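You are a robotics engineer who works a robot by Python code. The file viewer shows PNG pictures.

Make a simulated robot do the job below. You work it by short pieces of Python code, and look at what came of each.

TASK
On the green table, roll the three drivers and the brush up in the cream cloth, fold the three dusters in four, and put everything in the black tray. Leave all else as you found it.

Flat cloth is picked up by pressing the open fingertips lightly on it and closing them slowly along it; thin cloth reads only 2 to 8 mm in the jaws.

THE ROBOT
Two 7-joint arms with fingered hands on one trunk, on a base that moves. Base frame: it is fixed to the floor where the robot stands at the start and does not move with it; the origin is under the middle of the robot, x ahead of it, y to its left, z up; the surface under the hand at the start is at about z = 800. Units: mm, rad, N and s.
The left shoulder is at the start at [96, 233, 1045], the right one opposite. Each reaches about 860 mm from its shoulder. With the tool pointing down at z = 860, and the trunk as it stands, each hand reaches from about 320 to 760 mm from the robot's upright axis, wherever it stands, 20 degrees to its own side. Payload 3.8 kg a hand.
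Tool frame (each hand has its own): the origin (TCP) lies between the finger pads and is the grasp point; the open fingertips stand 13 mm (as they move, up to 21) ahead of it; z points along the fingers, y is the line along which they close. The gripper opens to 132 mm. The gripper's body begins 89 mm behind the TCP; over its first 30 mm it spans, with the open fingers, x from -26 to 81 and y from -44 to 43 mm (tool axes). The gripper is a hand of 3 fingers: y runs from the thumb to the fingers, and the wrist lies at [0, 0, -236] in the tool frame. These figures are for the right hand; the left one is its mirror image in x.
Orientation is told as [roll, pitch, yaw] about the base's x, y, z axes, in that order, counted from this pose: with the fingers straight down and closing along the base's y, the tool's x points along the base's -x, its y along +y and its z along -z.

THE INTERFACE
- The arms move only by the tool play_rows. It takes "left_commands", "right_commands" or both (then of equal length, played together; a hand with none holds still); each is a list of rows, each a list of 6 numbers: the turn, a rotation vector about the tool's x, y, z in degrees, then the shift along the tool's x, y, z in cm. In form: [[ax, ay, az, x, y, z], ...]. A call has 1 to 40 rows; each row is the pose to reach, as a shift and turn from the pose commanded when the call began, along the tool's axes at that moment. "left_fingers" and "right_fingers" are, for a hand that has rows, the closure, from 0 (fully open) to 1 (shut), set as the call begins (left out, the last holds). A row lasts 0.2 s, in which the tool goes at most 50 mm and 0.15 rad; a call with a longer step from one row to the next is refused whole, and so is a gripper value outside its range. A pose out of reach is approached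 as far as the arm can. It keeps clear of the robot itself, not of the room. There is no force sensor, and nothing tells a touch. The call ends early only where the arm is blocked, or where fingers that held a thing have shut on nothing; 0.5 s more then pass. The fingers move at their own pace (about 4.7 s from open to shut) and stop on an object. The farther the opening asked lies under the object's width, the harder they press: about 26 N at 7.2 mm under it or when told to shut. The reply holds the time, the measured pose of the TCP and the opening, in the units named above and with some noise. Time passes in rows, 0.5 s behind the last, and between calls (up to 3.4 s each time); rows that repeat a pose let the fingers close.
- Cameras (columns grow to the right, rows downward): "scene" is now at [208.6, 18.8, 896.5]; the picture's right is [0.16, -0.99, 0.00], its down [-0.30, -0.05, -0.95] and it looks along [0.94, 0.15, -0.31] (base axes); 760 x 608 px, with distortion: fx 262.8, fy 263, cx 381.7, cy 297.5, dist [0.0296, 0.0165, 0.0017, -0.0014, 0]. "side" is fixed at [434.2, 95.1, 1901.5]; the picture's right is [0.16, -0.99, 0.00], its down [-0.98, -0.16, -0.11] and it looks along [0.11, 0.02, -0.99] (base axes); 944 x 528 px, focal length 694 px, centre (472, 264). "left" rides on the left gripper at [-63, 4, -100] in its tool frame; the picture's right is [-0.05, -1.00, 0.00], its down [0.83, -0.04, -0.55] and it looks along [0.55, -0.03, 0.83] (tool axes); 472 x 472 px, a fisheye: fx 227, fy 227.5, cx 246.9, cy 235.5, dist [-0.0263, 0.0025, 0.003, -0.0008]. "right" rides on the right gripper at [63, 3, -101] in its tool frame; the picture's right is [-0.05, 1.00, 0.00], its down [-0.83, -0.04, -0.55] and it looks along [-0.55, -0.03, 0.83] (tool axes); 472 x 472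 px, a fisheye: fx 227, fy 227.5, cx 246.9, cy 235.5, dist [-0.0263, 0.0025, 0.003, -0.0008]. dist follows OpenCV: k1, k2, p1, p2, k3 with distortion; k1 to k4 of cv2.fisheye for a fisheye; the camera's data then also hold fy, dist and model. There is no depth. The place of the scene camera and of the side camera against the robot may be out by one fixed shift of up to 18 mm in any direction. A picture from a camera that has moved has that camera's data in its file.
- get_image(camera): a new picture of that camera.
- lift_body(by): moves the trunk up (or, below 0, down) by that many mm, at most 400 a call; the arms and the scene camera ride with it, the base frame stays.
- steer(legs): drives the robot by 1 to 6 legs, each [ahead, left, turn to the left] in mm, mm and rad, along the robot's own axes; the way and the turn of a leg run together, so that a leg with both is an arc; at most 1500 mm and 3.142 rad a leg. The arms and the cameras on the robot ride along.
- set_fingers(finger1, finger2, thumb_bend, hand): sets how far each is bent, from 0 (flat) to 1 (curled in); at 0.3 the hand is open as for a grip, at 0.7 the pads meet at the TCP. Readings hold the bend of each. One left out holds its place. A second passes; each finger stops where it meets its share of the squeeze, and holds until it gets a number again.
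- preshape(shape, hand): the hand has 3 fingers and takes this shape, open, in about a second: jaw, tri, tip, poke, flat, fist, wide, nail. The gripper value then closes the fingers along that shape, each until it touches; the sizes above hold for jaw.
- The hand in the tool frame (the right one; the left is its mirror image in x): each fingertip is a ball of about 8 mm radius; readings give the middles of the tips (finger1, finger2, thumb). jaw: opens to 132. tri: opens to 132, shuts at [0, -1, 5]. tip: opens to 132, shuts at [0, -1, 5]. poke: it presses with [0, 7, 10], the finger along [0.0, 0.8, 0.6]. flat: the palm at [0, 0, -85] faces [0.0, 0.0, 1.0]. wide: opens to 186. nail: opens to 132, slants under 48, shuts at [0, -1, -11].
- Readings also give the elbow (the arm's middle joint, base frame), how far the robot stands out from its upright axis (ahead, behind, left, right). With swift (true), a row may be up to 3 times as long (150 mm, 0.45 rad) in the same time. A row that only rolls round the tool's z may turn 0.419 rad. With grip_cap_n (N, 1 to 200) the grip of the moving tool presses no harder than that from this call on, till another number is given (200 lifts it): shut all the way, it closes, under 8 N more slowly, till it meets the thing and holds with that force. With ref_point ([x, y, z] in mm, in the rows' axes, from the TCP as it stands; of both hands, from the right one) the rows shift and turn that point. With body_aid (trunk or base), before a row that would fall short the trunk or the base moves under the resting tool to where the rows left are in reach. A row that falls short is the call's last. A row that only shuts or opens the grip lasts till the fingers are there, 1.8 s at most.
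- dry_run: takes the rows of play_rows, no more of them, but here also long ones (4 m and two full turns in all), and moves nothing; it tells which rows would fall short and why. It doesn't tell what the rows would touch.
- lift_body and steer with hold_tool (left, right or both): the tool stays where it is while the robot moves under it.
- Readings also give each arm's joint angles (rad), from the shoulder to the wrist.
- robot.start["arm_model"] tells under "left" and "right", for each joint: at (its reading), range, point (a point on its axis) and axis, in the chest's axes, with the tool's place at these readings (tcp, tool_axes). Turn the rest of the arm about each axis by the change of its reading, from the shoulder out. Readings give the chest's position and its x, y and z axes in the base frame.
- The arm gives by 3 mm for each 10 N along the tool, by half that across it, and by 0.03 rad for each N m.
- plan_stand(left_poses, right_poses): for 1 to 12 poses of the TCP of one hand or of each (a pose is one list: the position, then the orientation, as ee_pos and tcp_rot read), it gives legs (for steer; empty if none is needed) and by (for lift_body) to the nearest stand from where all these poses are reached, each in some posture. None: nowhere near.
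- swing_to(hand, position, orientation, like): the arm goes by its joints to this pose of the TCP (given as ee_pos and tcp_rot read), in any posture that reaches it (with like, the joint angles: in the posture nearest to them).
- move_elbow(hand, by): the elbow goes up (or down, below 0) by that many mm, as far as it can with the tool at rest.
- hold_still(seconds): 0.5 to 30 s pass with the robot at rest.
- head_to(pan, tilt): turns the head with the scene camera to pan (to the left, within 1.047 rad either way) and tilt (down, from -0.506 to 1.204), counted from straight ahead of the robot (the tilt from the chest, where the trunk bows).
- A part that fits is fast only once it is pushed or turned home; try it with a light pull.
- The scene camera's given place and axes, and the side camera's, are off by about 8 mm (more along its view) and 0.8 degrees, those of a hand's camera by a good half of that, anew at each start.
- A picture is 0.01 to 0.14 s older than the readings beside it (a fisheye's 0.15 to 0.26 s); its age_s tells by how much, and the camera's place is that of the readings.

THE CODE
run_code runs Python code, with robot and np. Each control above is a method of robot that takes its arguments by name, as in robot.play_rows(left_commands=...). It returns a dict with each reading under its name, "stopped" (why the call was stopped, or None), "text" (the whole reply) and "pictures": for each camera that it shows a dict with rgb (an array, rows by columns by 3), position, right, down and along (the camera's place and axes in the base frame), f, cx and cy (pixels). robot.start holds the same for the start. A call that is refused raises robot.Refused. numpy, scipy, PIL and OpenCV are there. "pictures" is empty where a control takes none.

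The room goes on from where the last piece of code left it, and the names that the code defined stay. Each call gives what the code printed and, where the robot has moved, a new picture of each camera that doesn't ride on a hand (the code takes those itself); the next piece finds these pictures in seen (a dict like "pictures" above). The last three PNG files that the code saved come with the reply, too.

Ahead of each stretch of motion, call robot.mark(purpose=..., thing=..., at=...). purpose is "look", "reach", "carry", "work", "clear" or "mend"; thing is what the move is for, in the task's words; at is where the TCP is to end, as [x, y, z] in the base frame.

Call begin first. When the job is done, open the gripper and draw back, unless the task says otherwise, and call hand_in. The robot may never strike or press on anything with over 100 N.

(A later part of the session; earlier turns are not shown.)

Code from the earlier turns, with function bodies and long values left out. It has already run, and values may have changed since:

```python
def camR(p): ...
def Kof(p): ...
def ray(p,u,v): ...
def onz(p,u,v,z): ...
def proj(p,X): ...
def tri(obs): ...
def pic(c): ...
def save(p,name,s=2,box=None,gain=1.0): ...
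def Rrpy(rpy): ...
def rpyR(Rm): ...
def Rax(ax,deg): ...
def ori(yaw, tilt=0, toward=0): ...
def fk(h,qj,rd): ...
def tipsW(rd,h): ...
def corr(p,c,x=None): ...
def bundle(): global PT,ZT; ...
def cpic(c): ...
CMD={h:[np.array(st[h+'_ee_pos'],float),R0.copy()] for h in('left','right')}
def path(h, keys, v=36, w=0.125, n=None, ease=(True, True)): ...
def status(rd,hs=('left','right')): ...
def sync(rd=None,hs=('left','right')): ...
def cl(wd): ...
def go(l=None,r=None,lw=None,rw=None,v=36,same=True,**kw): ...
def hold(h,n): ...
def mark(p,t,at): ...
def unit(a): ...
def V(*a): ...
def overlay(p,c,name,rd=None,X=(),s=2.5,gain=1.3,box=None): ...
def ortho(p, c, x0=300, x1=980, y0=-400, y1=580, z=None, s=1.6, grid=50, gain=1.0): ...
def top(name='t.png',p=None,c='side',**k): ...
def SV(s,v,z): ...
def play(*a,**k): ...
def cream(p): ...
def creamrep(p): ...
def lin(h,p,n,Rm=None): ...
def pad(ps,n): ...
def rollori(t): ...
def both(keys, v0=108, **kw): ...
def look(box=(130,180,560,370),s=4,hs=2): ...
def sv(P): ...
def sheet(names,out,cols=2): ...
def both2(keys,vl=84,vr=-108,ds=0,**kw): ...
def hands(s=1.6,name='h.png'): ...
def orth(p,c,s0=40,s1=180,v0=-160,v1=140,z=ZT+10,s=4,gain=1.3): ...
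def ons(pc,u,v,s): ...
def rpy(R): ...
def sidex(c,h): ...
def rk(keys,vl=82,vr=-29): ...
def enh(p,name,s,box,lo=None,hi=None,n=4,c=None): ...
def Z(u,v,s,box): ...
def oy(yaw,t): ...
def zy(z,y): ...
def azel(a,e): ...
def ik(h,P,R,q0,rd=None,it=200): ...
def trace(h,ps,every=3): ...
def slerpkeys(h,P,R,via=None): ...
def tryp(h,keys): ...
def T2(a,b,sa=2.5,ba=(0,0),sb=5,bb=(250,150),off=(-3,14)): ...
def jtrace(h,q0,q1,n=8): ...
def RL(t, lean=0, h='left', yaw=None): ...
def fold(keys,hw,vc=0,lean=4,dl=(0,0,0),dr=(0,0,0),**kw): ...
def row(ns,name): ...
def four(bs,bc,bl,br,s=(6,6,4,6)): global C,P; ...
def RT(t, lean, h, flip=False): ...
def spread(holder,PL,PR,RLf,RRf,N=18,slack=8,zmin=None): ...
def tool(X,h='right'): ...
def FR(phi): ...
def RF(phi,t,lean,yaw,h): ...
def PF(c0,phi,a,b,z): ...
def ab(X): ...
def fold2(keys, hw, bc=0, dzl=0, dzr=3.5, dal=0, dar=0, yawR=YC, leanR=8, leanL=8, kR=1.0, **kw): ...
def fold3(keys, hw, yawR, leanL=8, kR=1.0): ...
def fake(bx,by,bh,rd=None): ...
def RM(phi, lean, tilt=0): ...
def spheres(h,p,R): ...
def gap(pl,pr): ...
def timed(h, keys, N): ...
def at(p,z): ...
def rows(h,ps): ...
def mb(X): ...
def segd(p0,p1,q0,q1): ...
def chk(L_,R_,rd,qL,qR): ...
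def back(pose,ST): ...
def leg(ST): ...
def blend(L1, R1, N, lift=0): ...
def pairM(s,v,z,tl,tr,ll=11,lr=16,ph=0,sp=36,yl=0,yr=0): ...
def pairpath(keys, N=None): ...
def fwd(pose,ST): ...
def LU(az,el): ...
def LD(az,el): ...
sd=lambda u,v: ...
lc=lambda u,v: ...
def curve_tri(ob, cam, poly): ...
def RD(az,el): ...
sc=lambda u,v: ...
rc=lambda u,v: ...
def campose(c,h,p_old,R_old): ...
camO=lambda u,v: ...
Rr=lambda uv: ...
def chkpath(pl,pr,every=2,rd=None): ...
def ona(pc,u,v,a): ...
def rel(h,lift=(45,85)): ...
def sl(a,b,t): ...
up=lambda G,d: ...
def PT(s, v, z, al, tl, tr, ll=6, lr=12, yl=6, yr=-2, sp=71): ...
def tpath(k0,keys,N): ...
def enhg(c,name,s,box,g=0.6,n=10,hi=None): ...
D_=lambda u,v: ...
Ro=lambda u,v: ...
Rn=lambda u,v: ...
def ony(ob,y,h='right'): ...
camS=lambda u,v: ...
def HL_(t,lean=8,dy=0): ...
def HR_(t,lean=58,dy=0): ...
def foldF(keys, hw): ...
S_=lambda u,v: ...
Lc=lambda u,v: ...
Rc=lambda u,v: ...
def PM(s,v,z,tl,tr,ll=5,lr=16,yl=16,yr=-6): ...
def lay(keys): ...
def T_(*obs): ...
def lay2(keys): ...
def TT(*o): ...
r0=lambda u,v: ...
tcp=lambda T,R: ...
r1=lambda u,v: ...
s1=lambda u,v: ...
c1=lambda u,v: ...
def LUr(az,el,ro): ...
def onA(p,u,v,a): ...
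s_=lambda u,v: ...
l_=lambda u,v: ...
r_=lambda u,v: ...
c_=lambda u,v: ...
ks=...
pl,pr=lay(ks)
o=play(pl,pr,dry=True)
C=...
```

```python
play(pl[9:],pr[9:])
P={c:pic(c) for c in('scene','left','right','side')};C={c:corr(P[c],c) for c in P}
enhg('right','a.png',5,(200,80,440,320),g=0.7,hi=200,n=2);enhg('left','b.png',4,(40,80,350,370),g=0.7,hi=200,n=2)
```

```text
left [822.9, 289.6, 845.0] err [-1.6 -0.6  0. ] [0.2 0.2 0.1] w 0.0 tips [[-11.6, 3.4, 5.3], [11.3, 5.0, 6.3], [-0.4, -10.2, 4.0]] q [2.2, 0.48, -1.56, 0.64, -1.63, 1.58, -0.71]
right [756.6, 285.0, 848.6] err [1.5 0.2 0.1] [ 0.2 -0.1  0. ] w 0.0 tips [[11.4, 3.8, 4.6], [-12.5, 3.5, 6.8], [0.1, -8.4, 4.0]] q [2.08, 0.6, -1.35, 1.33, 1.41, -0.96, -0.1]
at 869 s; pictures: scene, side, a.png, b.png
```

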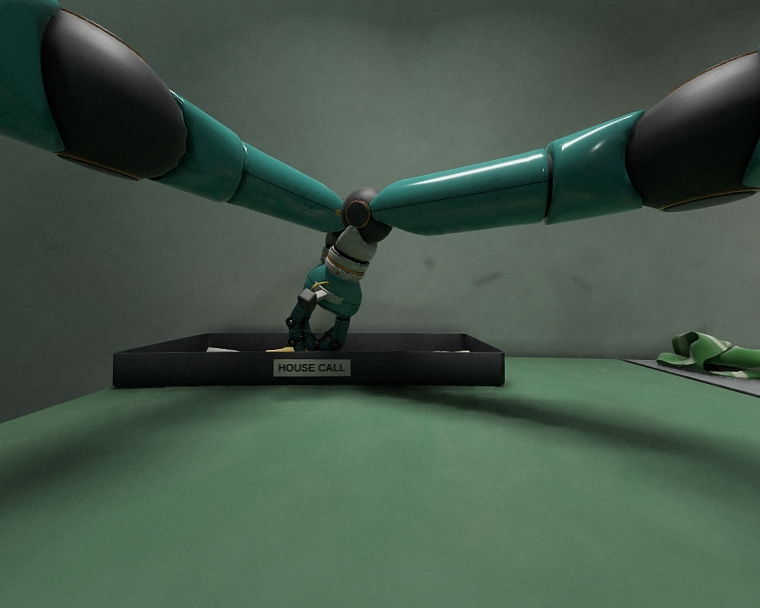

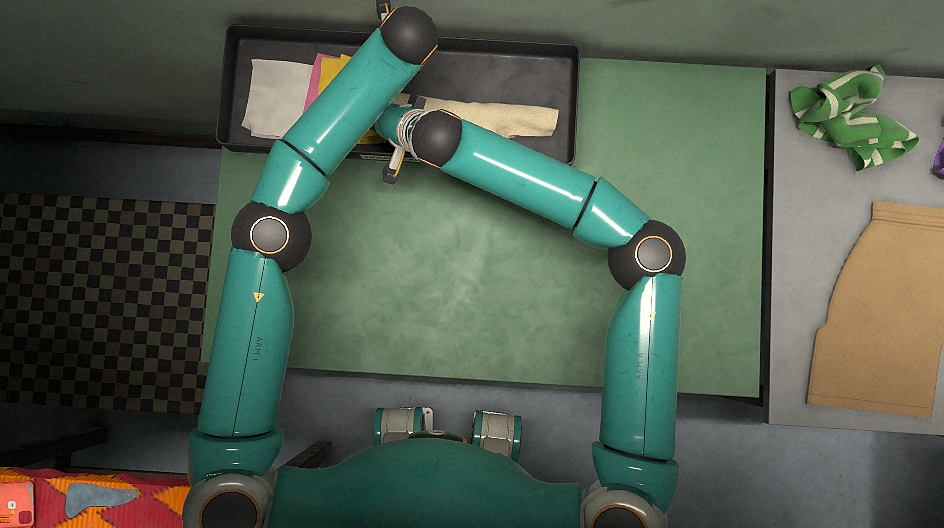

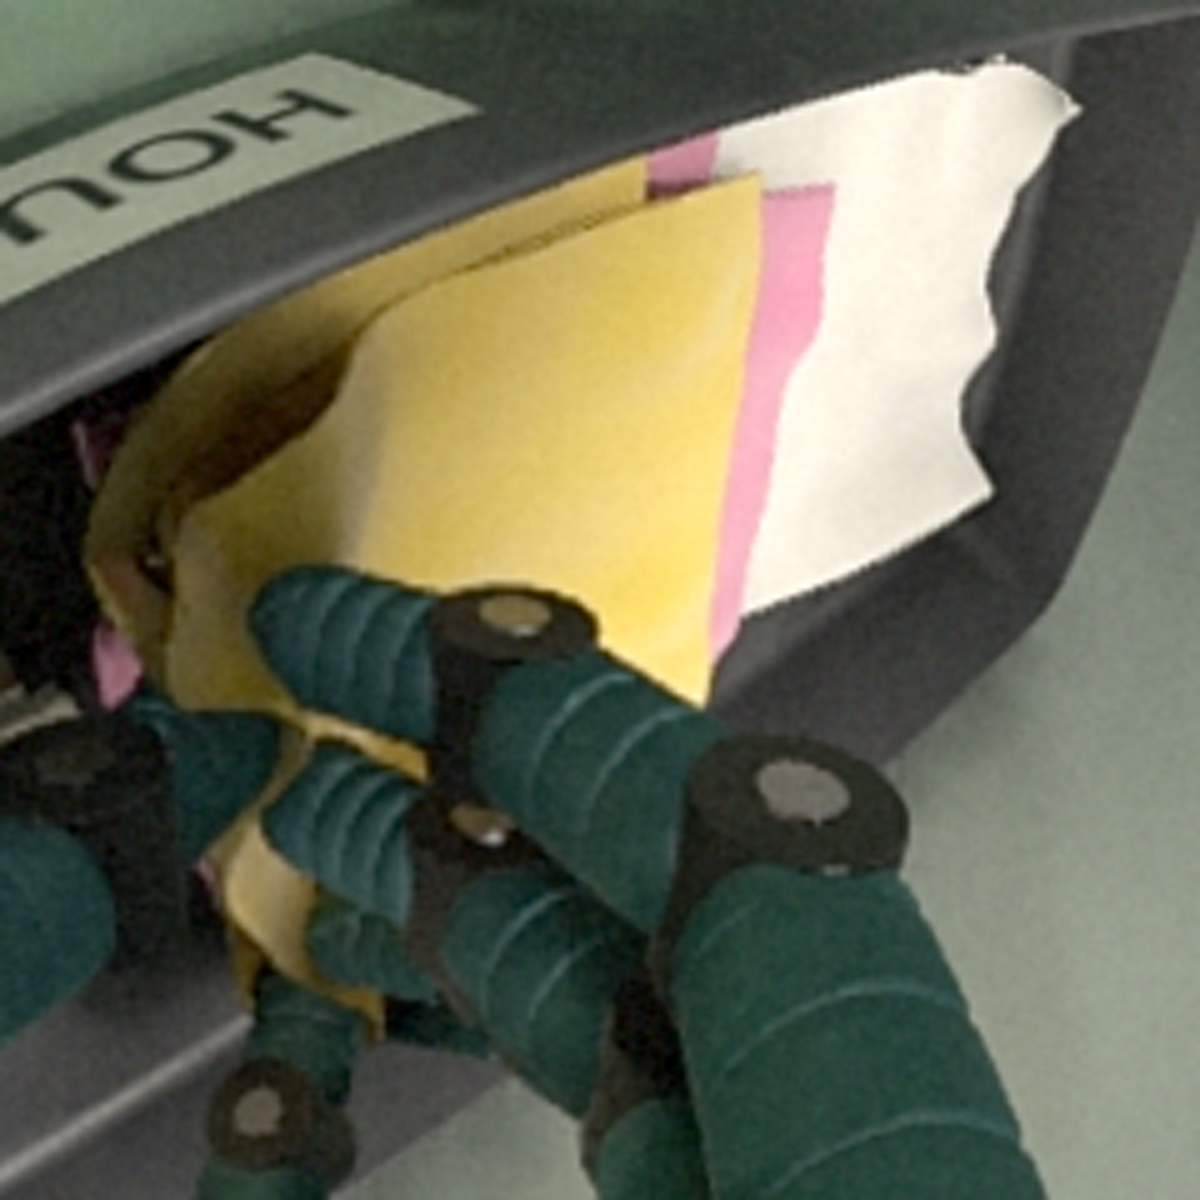

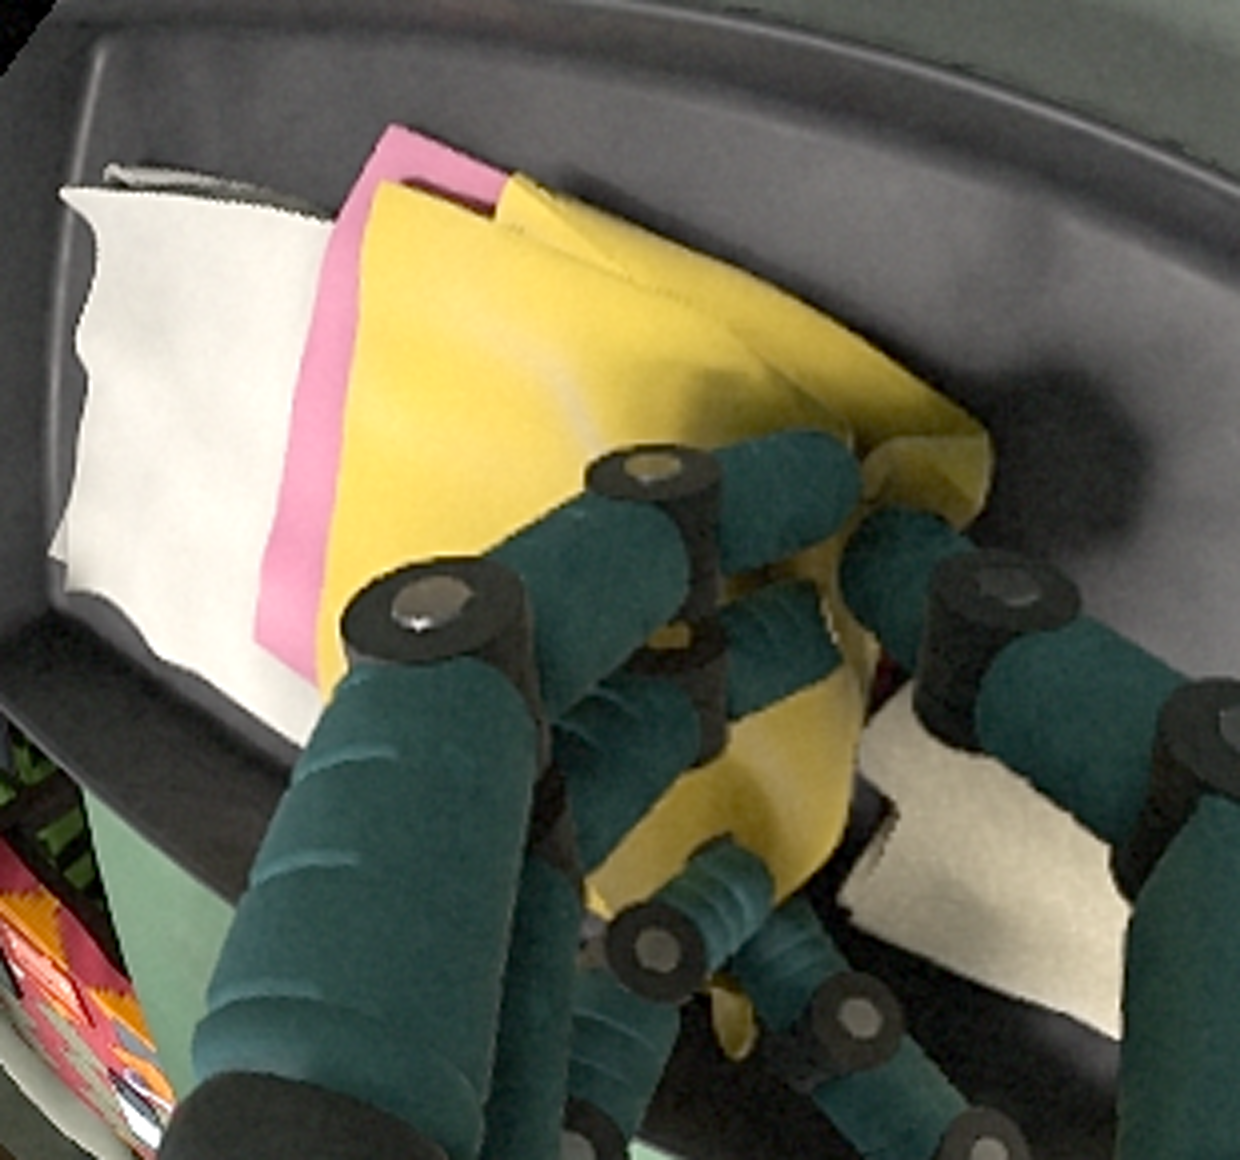

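```python
r_=lambda u,v:(C['right'],200+u/5-.5,80+v/5-.5);l_=lambda u,v:(C['left'],40+u/4-.5,80+v/4-.5)
for n,p,z in[('top far',l_(380,183),832),('bot far',l_(515,175),826),('bulge',l_(990,440),835),('pink far',l_(393,125),818),('top near',r_(760,172),832),('bot near',r_(645,160),824),('loop near',r_(88,550),830),('pink near',r_(835,185),822)]: print(n,sv(onz(*p,z)))
```

```text
top far [472.2 268.2 832. ]
bot far [478.3 244.7 826. ]
bulge [465.  159.5 835. ]
pink far [482.2 281.  818. ]
top near [340.3 262.7 832. ]
bot near [338.3 248.1 824. ]
loop near [352.5 163.  830. ]
pink near [354.7 300.  822. ]
at 869 s; pictures: none, as the robot has not moved
```

```python
pl,pr=lay([(3,408,156,846,16,28,8,20,16,-6)]);chkpath(pl,pr,3)
mark('work','yellow duster',pl[-1][0])
play(pl,pr)
P={c:pic(c) for c in('scene','left','right','side')};C={c:corr(P[c],c) for c in P}
enhg('right','a.png',5,(200,80,440,320),g=0.7,hi=200,n=2);enhg('left','b.png',4,(40,80,350,370),g=0.7,hi=200,n=2)
```

```text
2 d 70 Lq4 0.55 q6 1.58 e 0.000 | Rq4 1.37 e 0.000 | arms 88 hands 10 q7 [-0.7 -0.1] Rq6 -0.98
left [824.1, 273.6, 845.8] err [-1.6 -0.7 -0.2] [0.2 0.2 0. ] w 0.0 tips [[-11.6, 3.4, 5.3], [11.3, 5.0, 6.3], [-0.4, -10.2, 4.0]] q [2.21, 0.42, -1.55, 0.56, -1.63, 1.58, -0.72]
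right [758.1, 268.8, 849.6] err [ 1.7 -0.   0.1] [ 0.3 -0.1 -0.1] w 0.0 tips [[11.4, 3.8, 4.6], [-12.5, 3.5, 6.8], [0.1, -8.4, 4.0]] q [2.07, 0.64, -1.34, 1.37, 1.41, -0.98, -0.1]
at 870 s; pictures: scene, side, a.png, b.png
```

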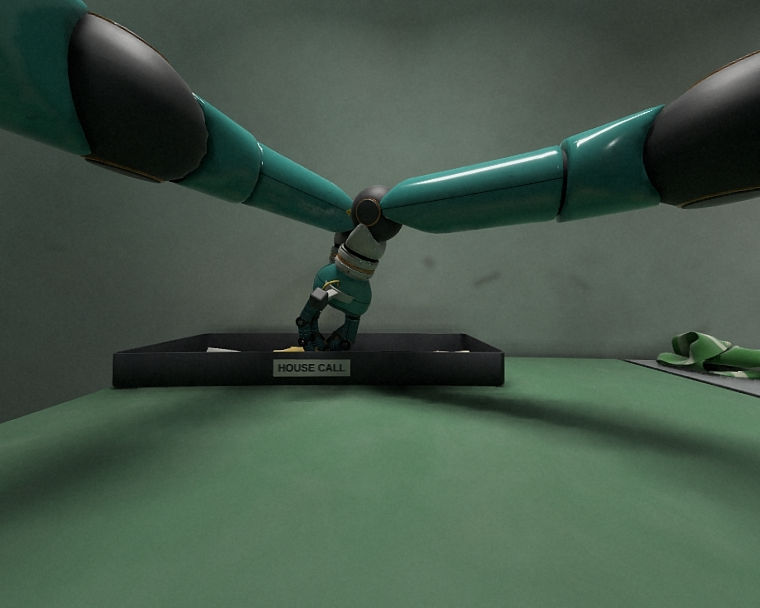

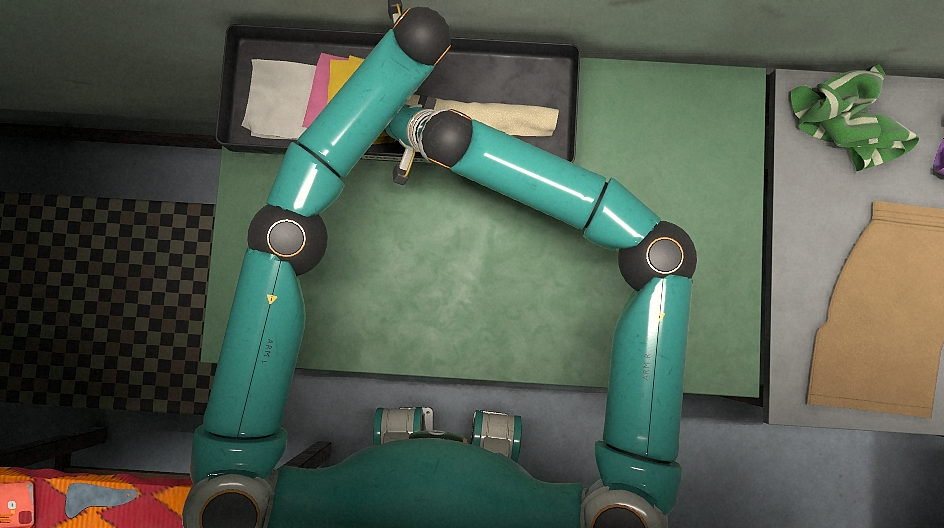

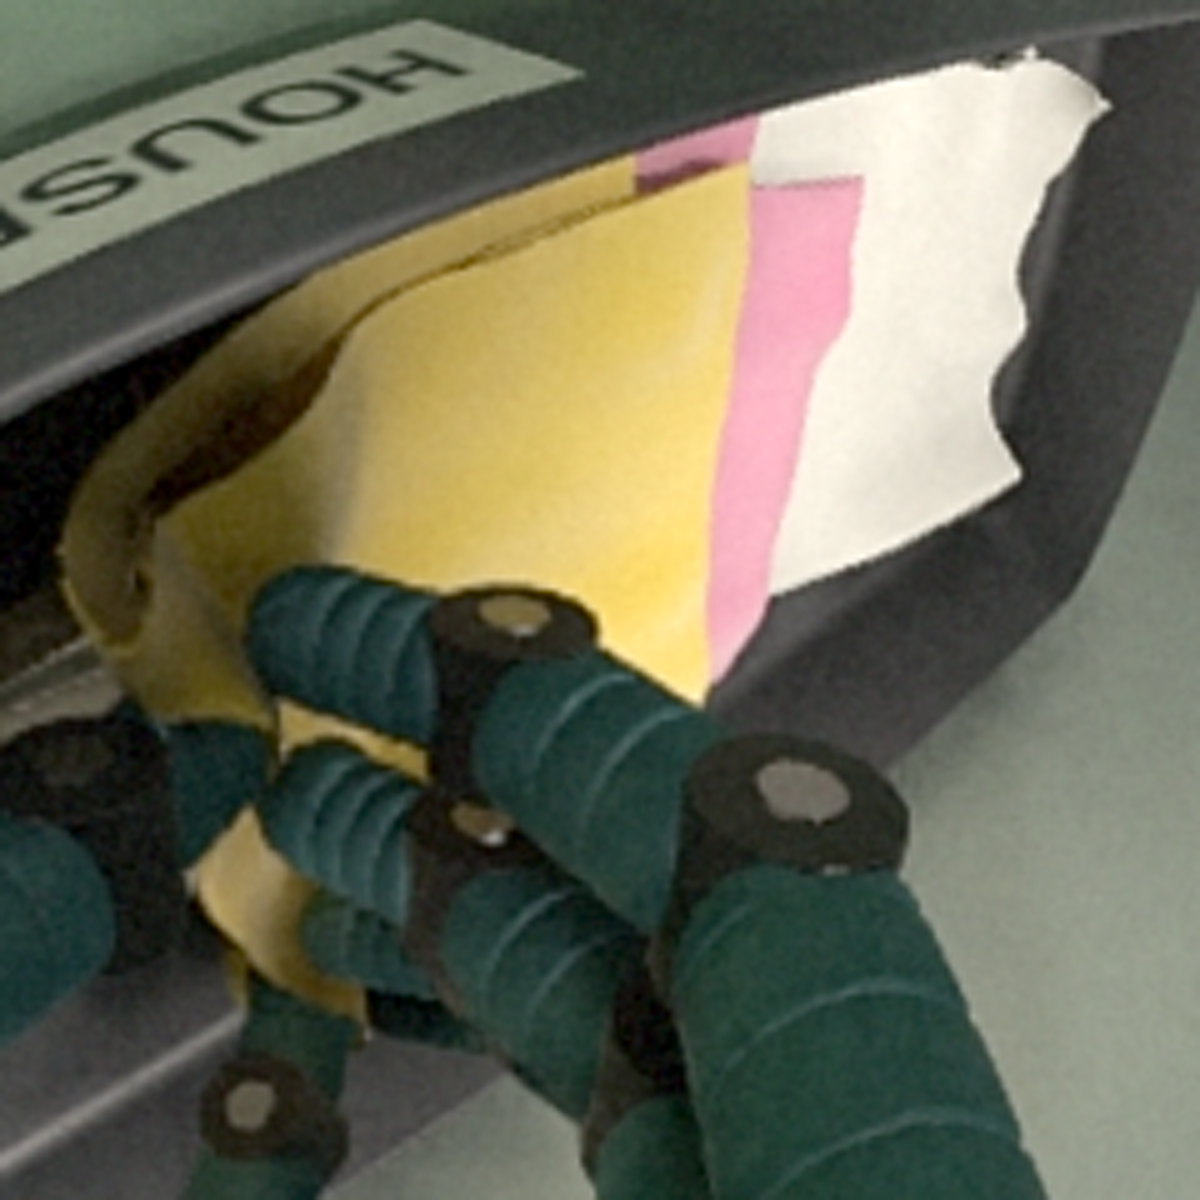

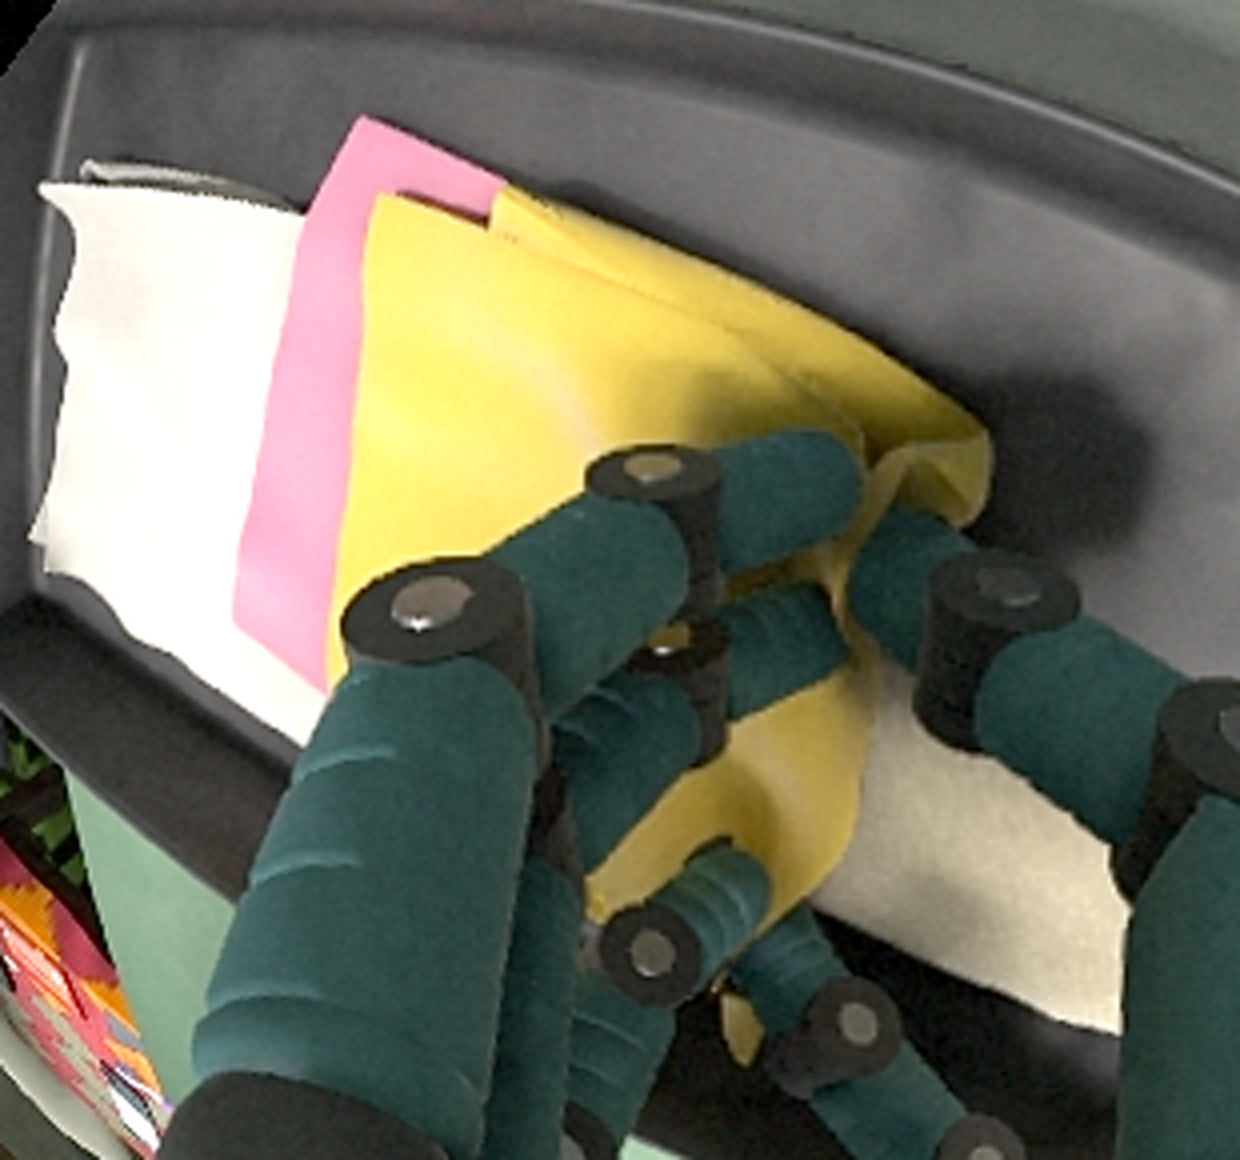

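```python
ks=[(1.5,408,156,846,16,27,1,0),(4.5,407,151,847,15,23,5,0),(6.5,406,139,848,12,20,9,0),(8.5,404,124,856,10,20,9,0),(12,390,108,945,8,23,0,0)]
pl,pr=lay2(ks);chkpath(pl,pr,2)
o=play(pl,pr,dry=True)
if 'every row' in o['text']:
    mark('clear','yellow duster',pl[-1][0])
    play(pl,pr,lw=22,rw=22)
    P={c:pic(c) for c in('scene','side','left','right')};C={c:corr(P[c],c) for c in P}
    enh(P['right'],'a.png',7,(200,60,400,230),n=4,c='right');enh(P['left'],'b.png',7,(60,80,280,250),n=4,c='left');enh(P['scene'],'c.png',10,(200,325,380,365),n=4,c='scene')
```

```text
1 d 70 Lq4 0.55 q6 1.58 e 0.000 | Rq4 1.36 e 0.000 | arms 83 hands 10 q7 [-0.7 -0.1] Rq6 -1.01
3 d 70 Lq4 0.56 q6 1.57 e 0.000 | Rq4 1.34 e 0.000 | arms 76 hands 8 q7 [-0.7 -0.1] Rq6 -1.05
5 d 71 Lq4 0.57 q6 1.56 e 0.000 | Rq4 1.34 e 0.000 | arms 73 hands 7 q7 [-0.7 -0.1] Rq6 -1.11
7 d 71 Lq4 0.56 q6 1.55 e 0.000 | Rq4 1.38 e 0.000 | arms 79 hands 9 q7 [-0.7 -0.1] Rq6 -1.12
9 d 70 Lq4 0.57 q6 1.59 e 0.000 | Rq4 1.43 e 0.000 | arms 87 hands 9 q7 [-0.7 -0.1] Rq6 -1.15
11 d 70 Lq4 0.51 q6 1.69 e 0.000 | Rq4 1.47 e 0.000 | arms 95 hands 10 q7 [-0.7 -0.1] Rq6 -1.21
every row is in reach
left fingertips at the last pose, as now bent (base frame): [[821.0, 233.0, 943.0], [799.0, 225.0, 938.0], [815.0, 216.0, 940.0]]
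right fingertips at the last pose, as now bent (base frame): [[732.0, 227.0, 943.0], [755.0, 224.0, 948.0], [742.0, 213.0, 942.0]]
left [811.6, 225.1, 946.2] err [0.  0.1 1.2] [-0.3 -0.1 -0. ] w 21.6 tips [[-11.5, 19.4, 6.1], [11.8, 19.6, 6.5], [0.5, -20.5, 3.5]] q [2.35, 0.41, -1.45, 0.52, -1.53, 1.69, -0.73]
right [741.5, 220.0, 948.9] err [-0.7  0.4  0.4] [-0.1 -0.2  0. ] w 22.0 tips [[12.1, 18.9, 5.3], [-13.0, 18.8, 5.4], [-0.9, -20.0, 4.1]] q [2.22, 0.78, -1.28, 1.48, 1.54, -1.21, -0.13]
at 873 s; pictures: scene, side, a.png, b.png, c.png
```

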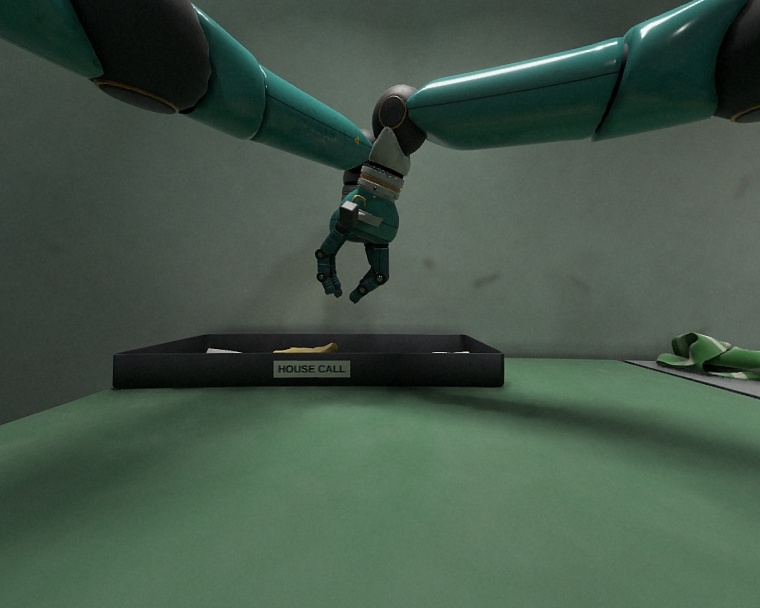

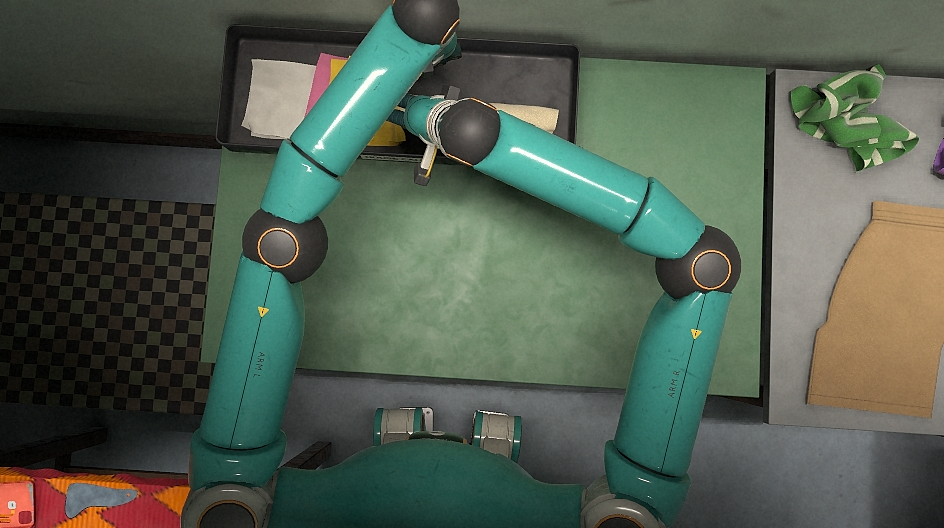

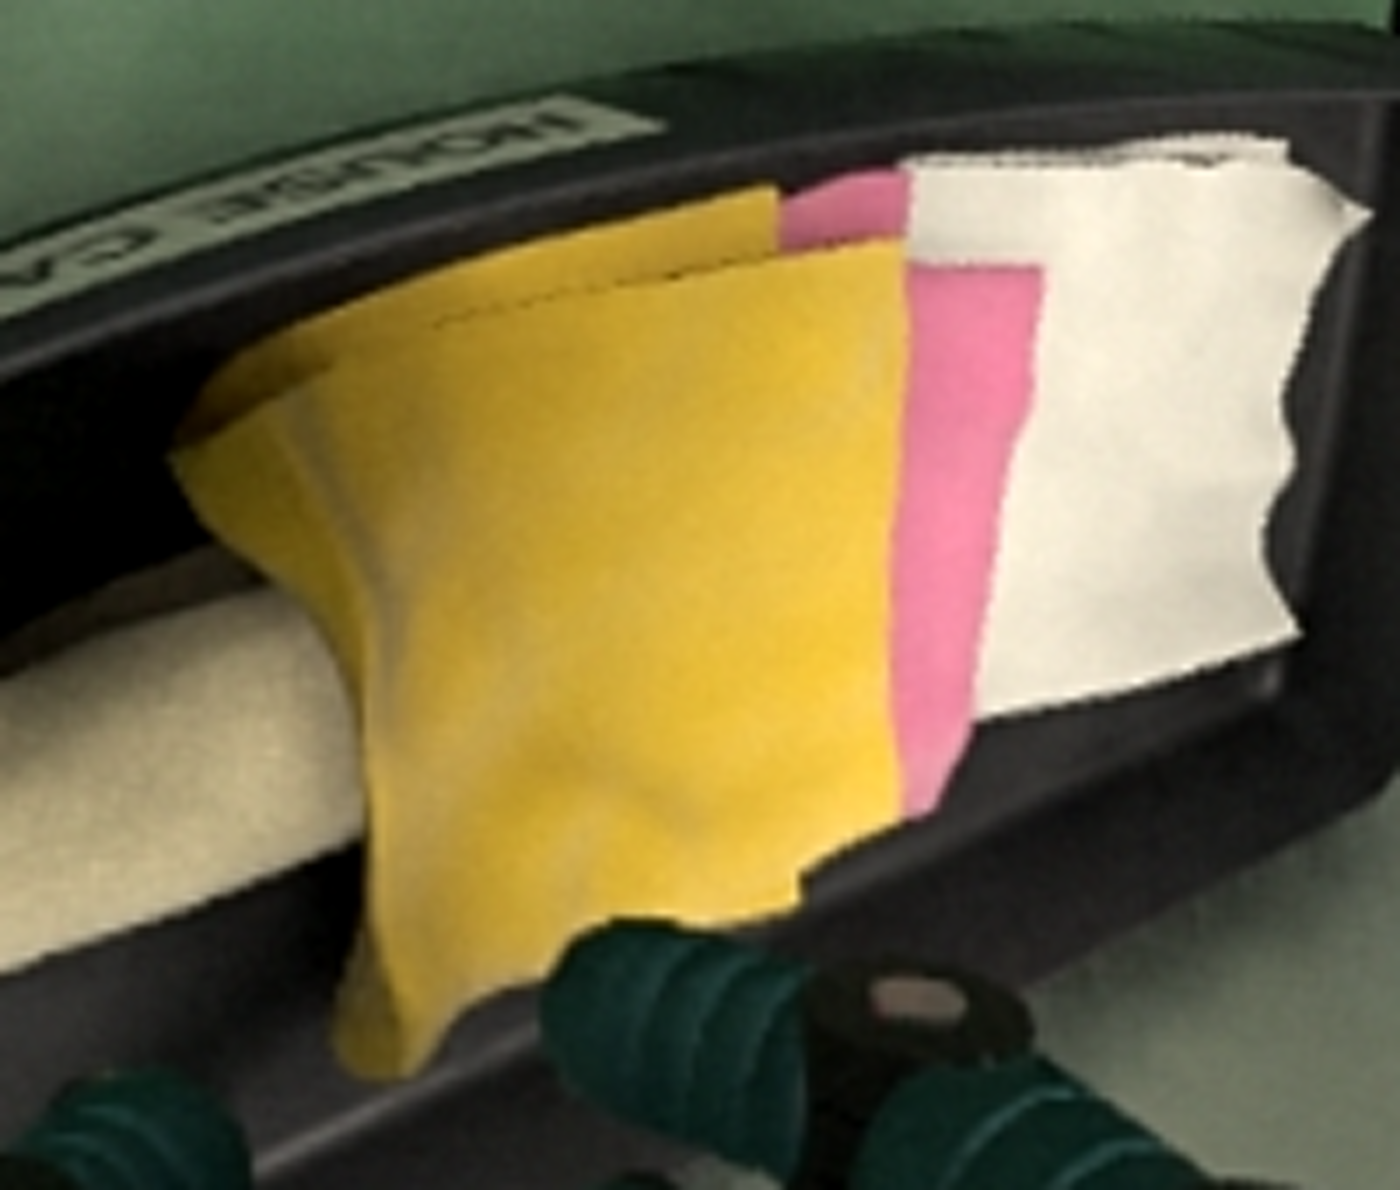

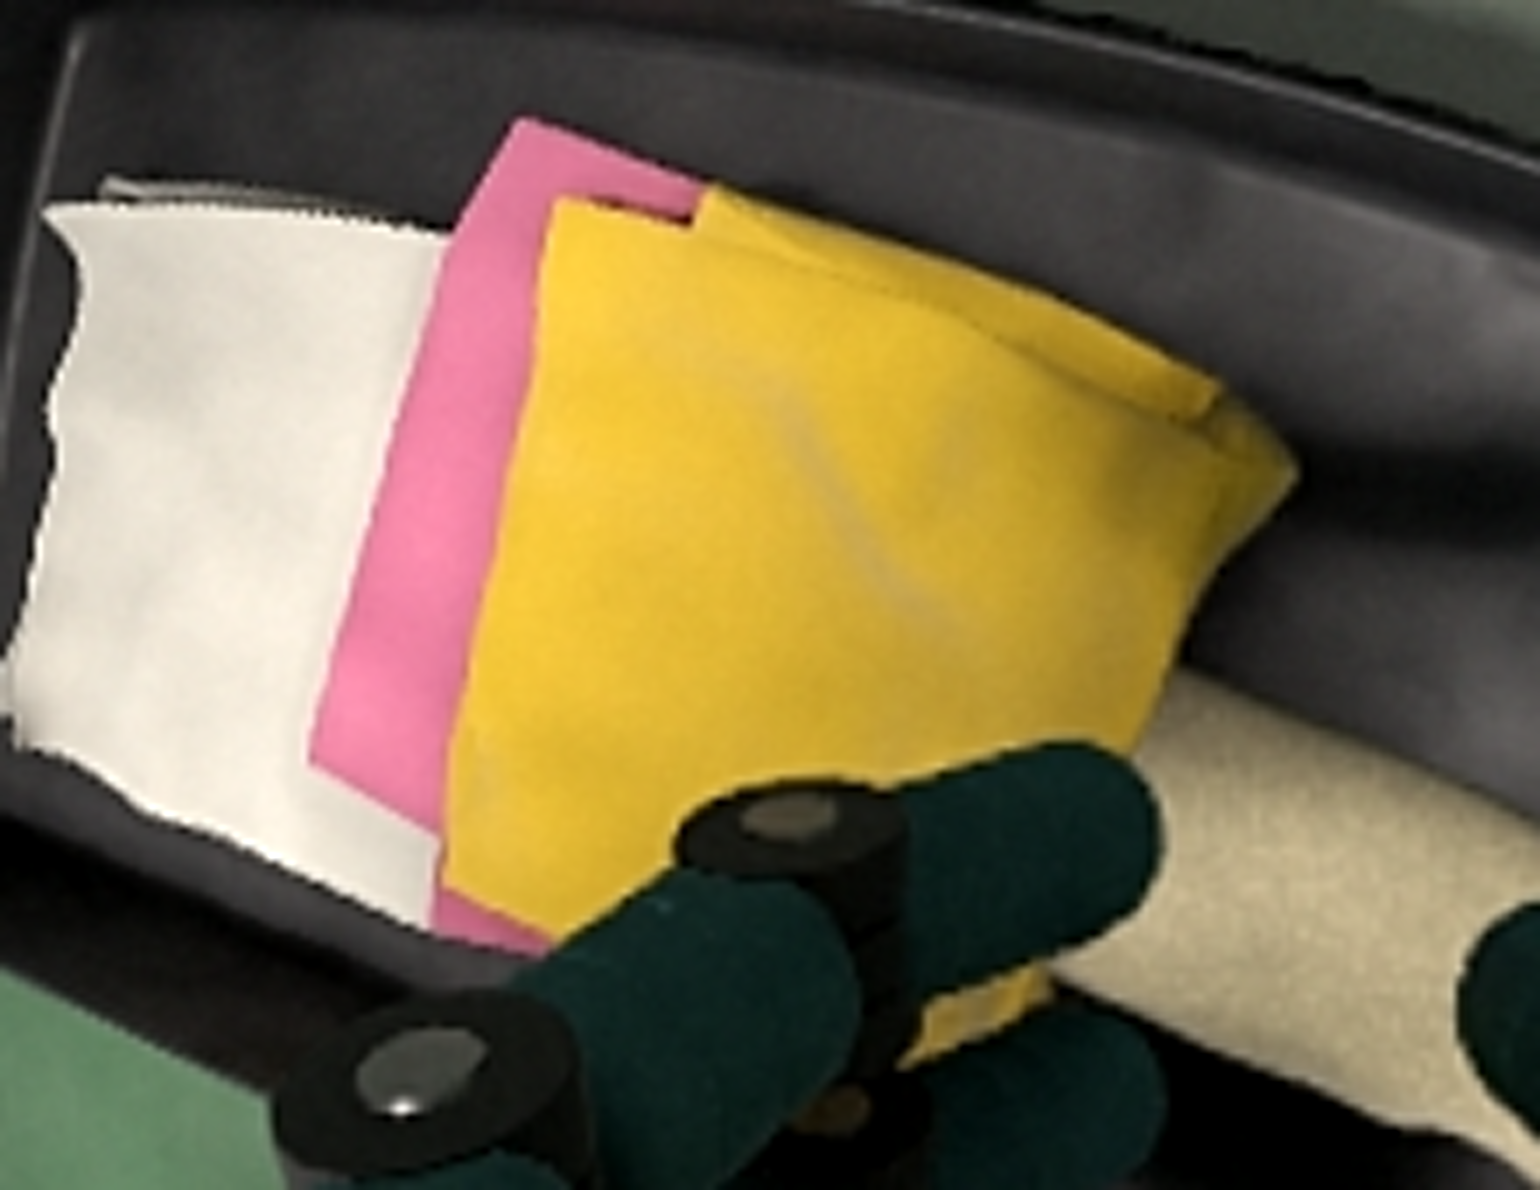

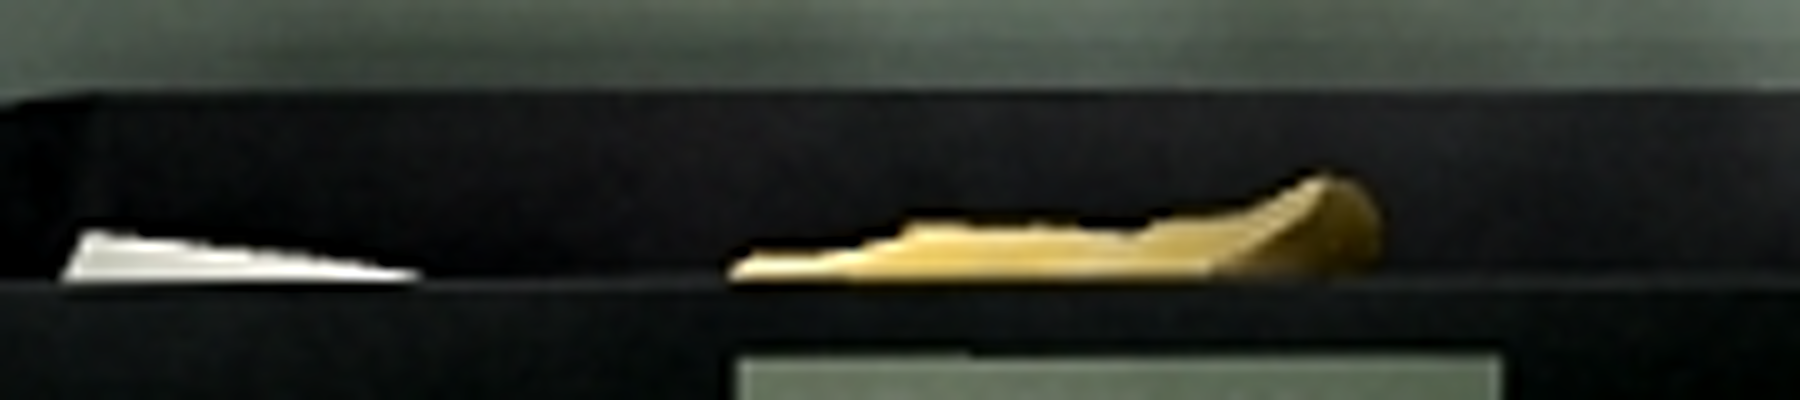

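```python
r_=lambda u,v:(C['right'],200+u/7-.5,60+v/7-.5);l_=lambda u,v:(C['left'],60+u/7-.5,80+v/7-.5);c_=lambda u,v:(C['scene'],200+u/10-.5,325+v/10-.5)
print('top near',T_(r_(905,238),l_(443,885)))
print('bot near',sv(onz(*r_(777,186),820)))
print('top far',T_(l_(555,198),c_(745,253)),sv(onz(*l_(555,198),830)))
print('bot far',T_(l_(712,185),r_(800,905)),T_(l_(712,185),c_(905,225)))
print('apex',T_(r_(390,1078),c_(1325,175)),T_(l_(1298,472),c_(1380,225)))
print('near crease',sv(onz(*r_(172,455),825)))
print('pink top',T_(r_(1043,266),l_(310,762)),'pink low',T_(r_(910,170),l_(430,930)))
print('white',T_(r_(1372,213),l_(0,680)),sv(onz(*r_(1287,142),811)))
```

```text
top near (array([345.3, 260.7, 825.6]), array([4.2, 4.2]))
bot near [334.4 243.9 820. ]
top far (array([467.9, 263.3, 827.7]), array([2.5, 2.5])) [468.6 258.9 830. ]
bot far (array([473.9, 232.5, 837.3]), array([4.6, 4.6])) (array([474.5, 233.2, 832.1]), array([2.8, 2.8]))
apex (array([461. , 145.5, 845.9]), array([1.8, 1.8])) (array([456.8, 133. , 836.9]), array([2.4, 2.4]))
near crease [349.6 137.9 825. ]
pink top (array([357. , 299.3, 821.4]), array([4.5, 4.5])) pink low (array([334.1, 264.2, 822.9]), array([4.3, 4.3]))
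white (array([350.2, 396.9, 827.3]), array([7.6, 7.6])) [339.  397.6 811. ]
at 873 s; pictures: none, as the robot has not moved
```

```python
RHe=(V(600,-150,1000),Rax([1,0,0],15)@ori(6));LHe=(V(600,400,1010),Rax([1,0,0],-20)@ori(10))
pr=path('right',[(CMD['right'][0]+V(-25,-60,22),sl(CMD['right'][1],RHe[1],0.15)),RHe],v=40)
pl=path('left',[(CMD['left'][0]+V(-10,25,25),sl(CMD['left'][1],LHe[1],0.12)),LHe],v=32,n=len(pr))
chkpath(pl,pr,2);o=play(pl,pr,dry=True)
if 'every row' in o['text']:
    mark('clear','yellow duster',RHe[0])
    play(pl,pr,lw=100,rw=100)
    P={c:pic(c) for c in('scene','side','left','right')};C={c:corr(P[c],c) for c in P}
    enh(P['side'],'a.png',5,(205,15,595,180),n=8,c='side');hands(2,'b.png')
```

```text
1 d 131 Lq4 0.75 q6 1.72 e 0.000 | Rq4 1.64 e 0.000 | arms 198 hands 62 q7 [-0.7 -0.2] Rq6 -1.29
3 d 229 Lq4 1.07 q6 1.72 e 0.000 | Rq4 1.78 e 0.000 | arms 310 hands 128 q7 [-0.7 -0.3] Rq6 -1.37
5 d 343 Lq4 1.34 q6 1.72 e 0.000 | Rq4 1.88 e 0.000 | arms 436 hands 235 q7 [-0.6 -0.4] Rq6 -1.46
7 d 450 Lq4 1.53 q6 1.70 e 0.000 | Rq4 1.92 e 0.000 | arms 557 hands 343 q7 [-0.7 -0.6] Rq6 -1.56
9 d 528 Lq4 1.63 q6 1.69 e 0.000 | Rq4 1.92 e 0.000 | arms 635 hands 423 q7 [-0.7 -0.8] Rq6 -1.64
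10 d 550 Lq4 1.65 q6 1.69 e 0.000 | Rq4 1.91 e 0.000 | arms 657 hands 445 q7 [-0.7 -0.8] Rq6 -1.66
every row is in reach
left fingertips at the last pose, as now bent (base frame): [[608.0, 417.0, 998.0], [584.0, 413.0, 999.0], [603.0, 380.0, 1013.0]]
right fingertips at the last pose, as now bent (base frame): [[585.0, -132.0, 999.0], [609.0, -129.0, 1000.0], [601.0, -168.0, 991.0]]
left [599.5, 399.6, 1010.3] err [-0.5 -0.4  0.3] [-0.1  0.  -0.1] w 98.4 tips [[-12.1, 58.0, 5.0], [12.5, 58.6, 4.9], [-0.2, -58.7, 4.2]] q [2.14, 1.52, -1.14, 1.66, -0.99, 1.68, -0.74]
right [599.1, -150.2, 999.8] err [-0.9 -0.2 -0.2] [ 0.3 -0.3 -0.3] w 98.8 tips [[12.1, 57.9, 5.2], [-12.0, 58.2, 5.5], [0.1, -58.7, 3.7]] q [2.08, 1.76, -1.09, 1.92, 2.14, -1.66, -0.81]
at 876 s; pictures: scene, side, a.png, b.png
```

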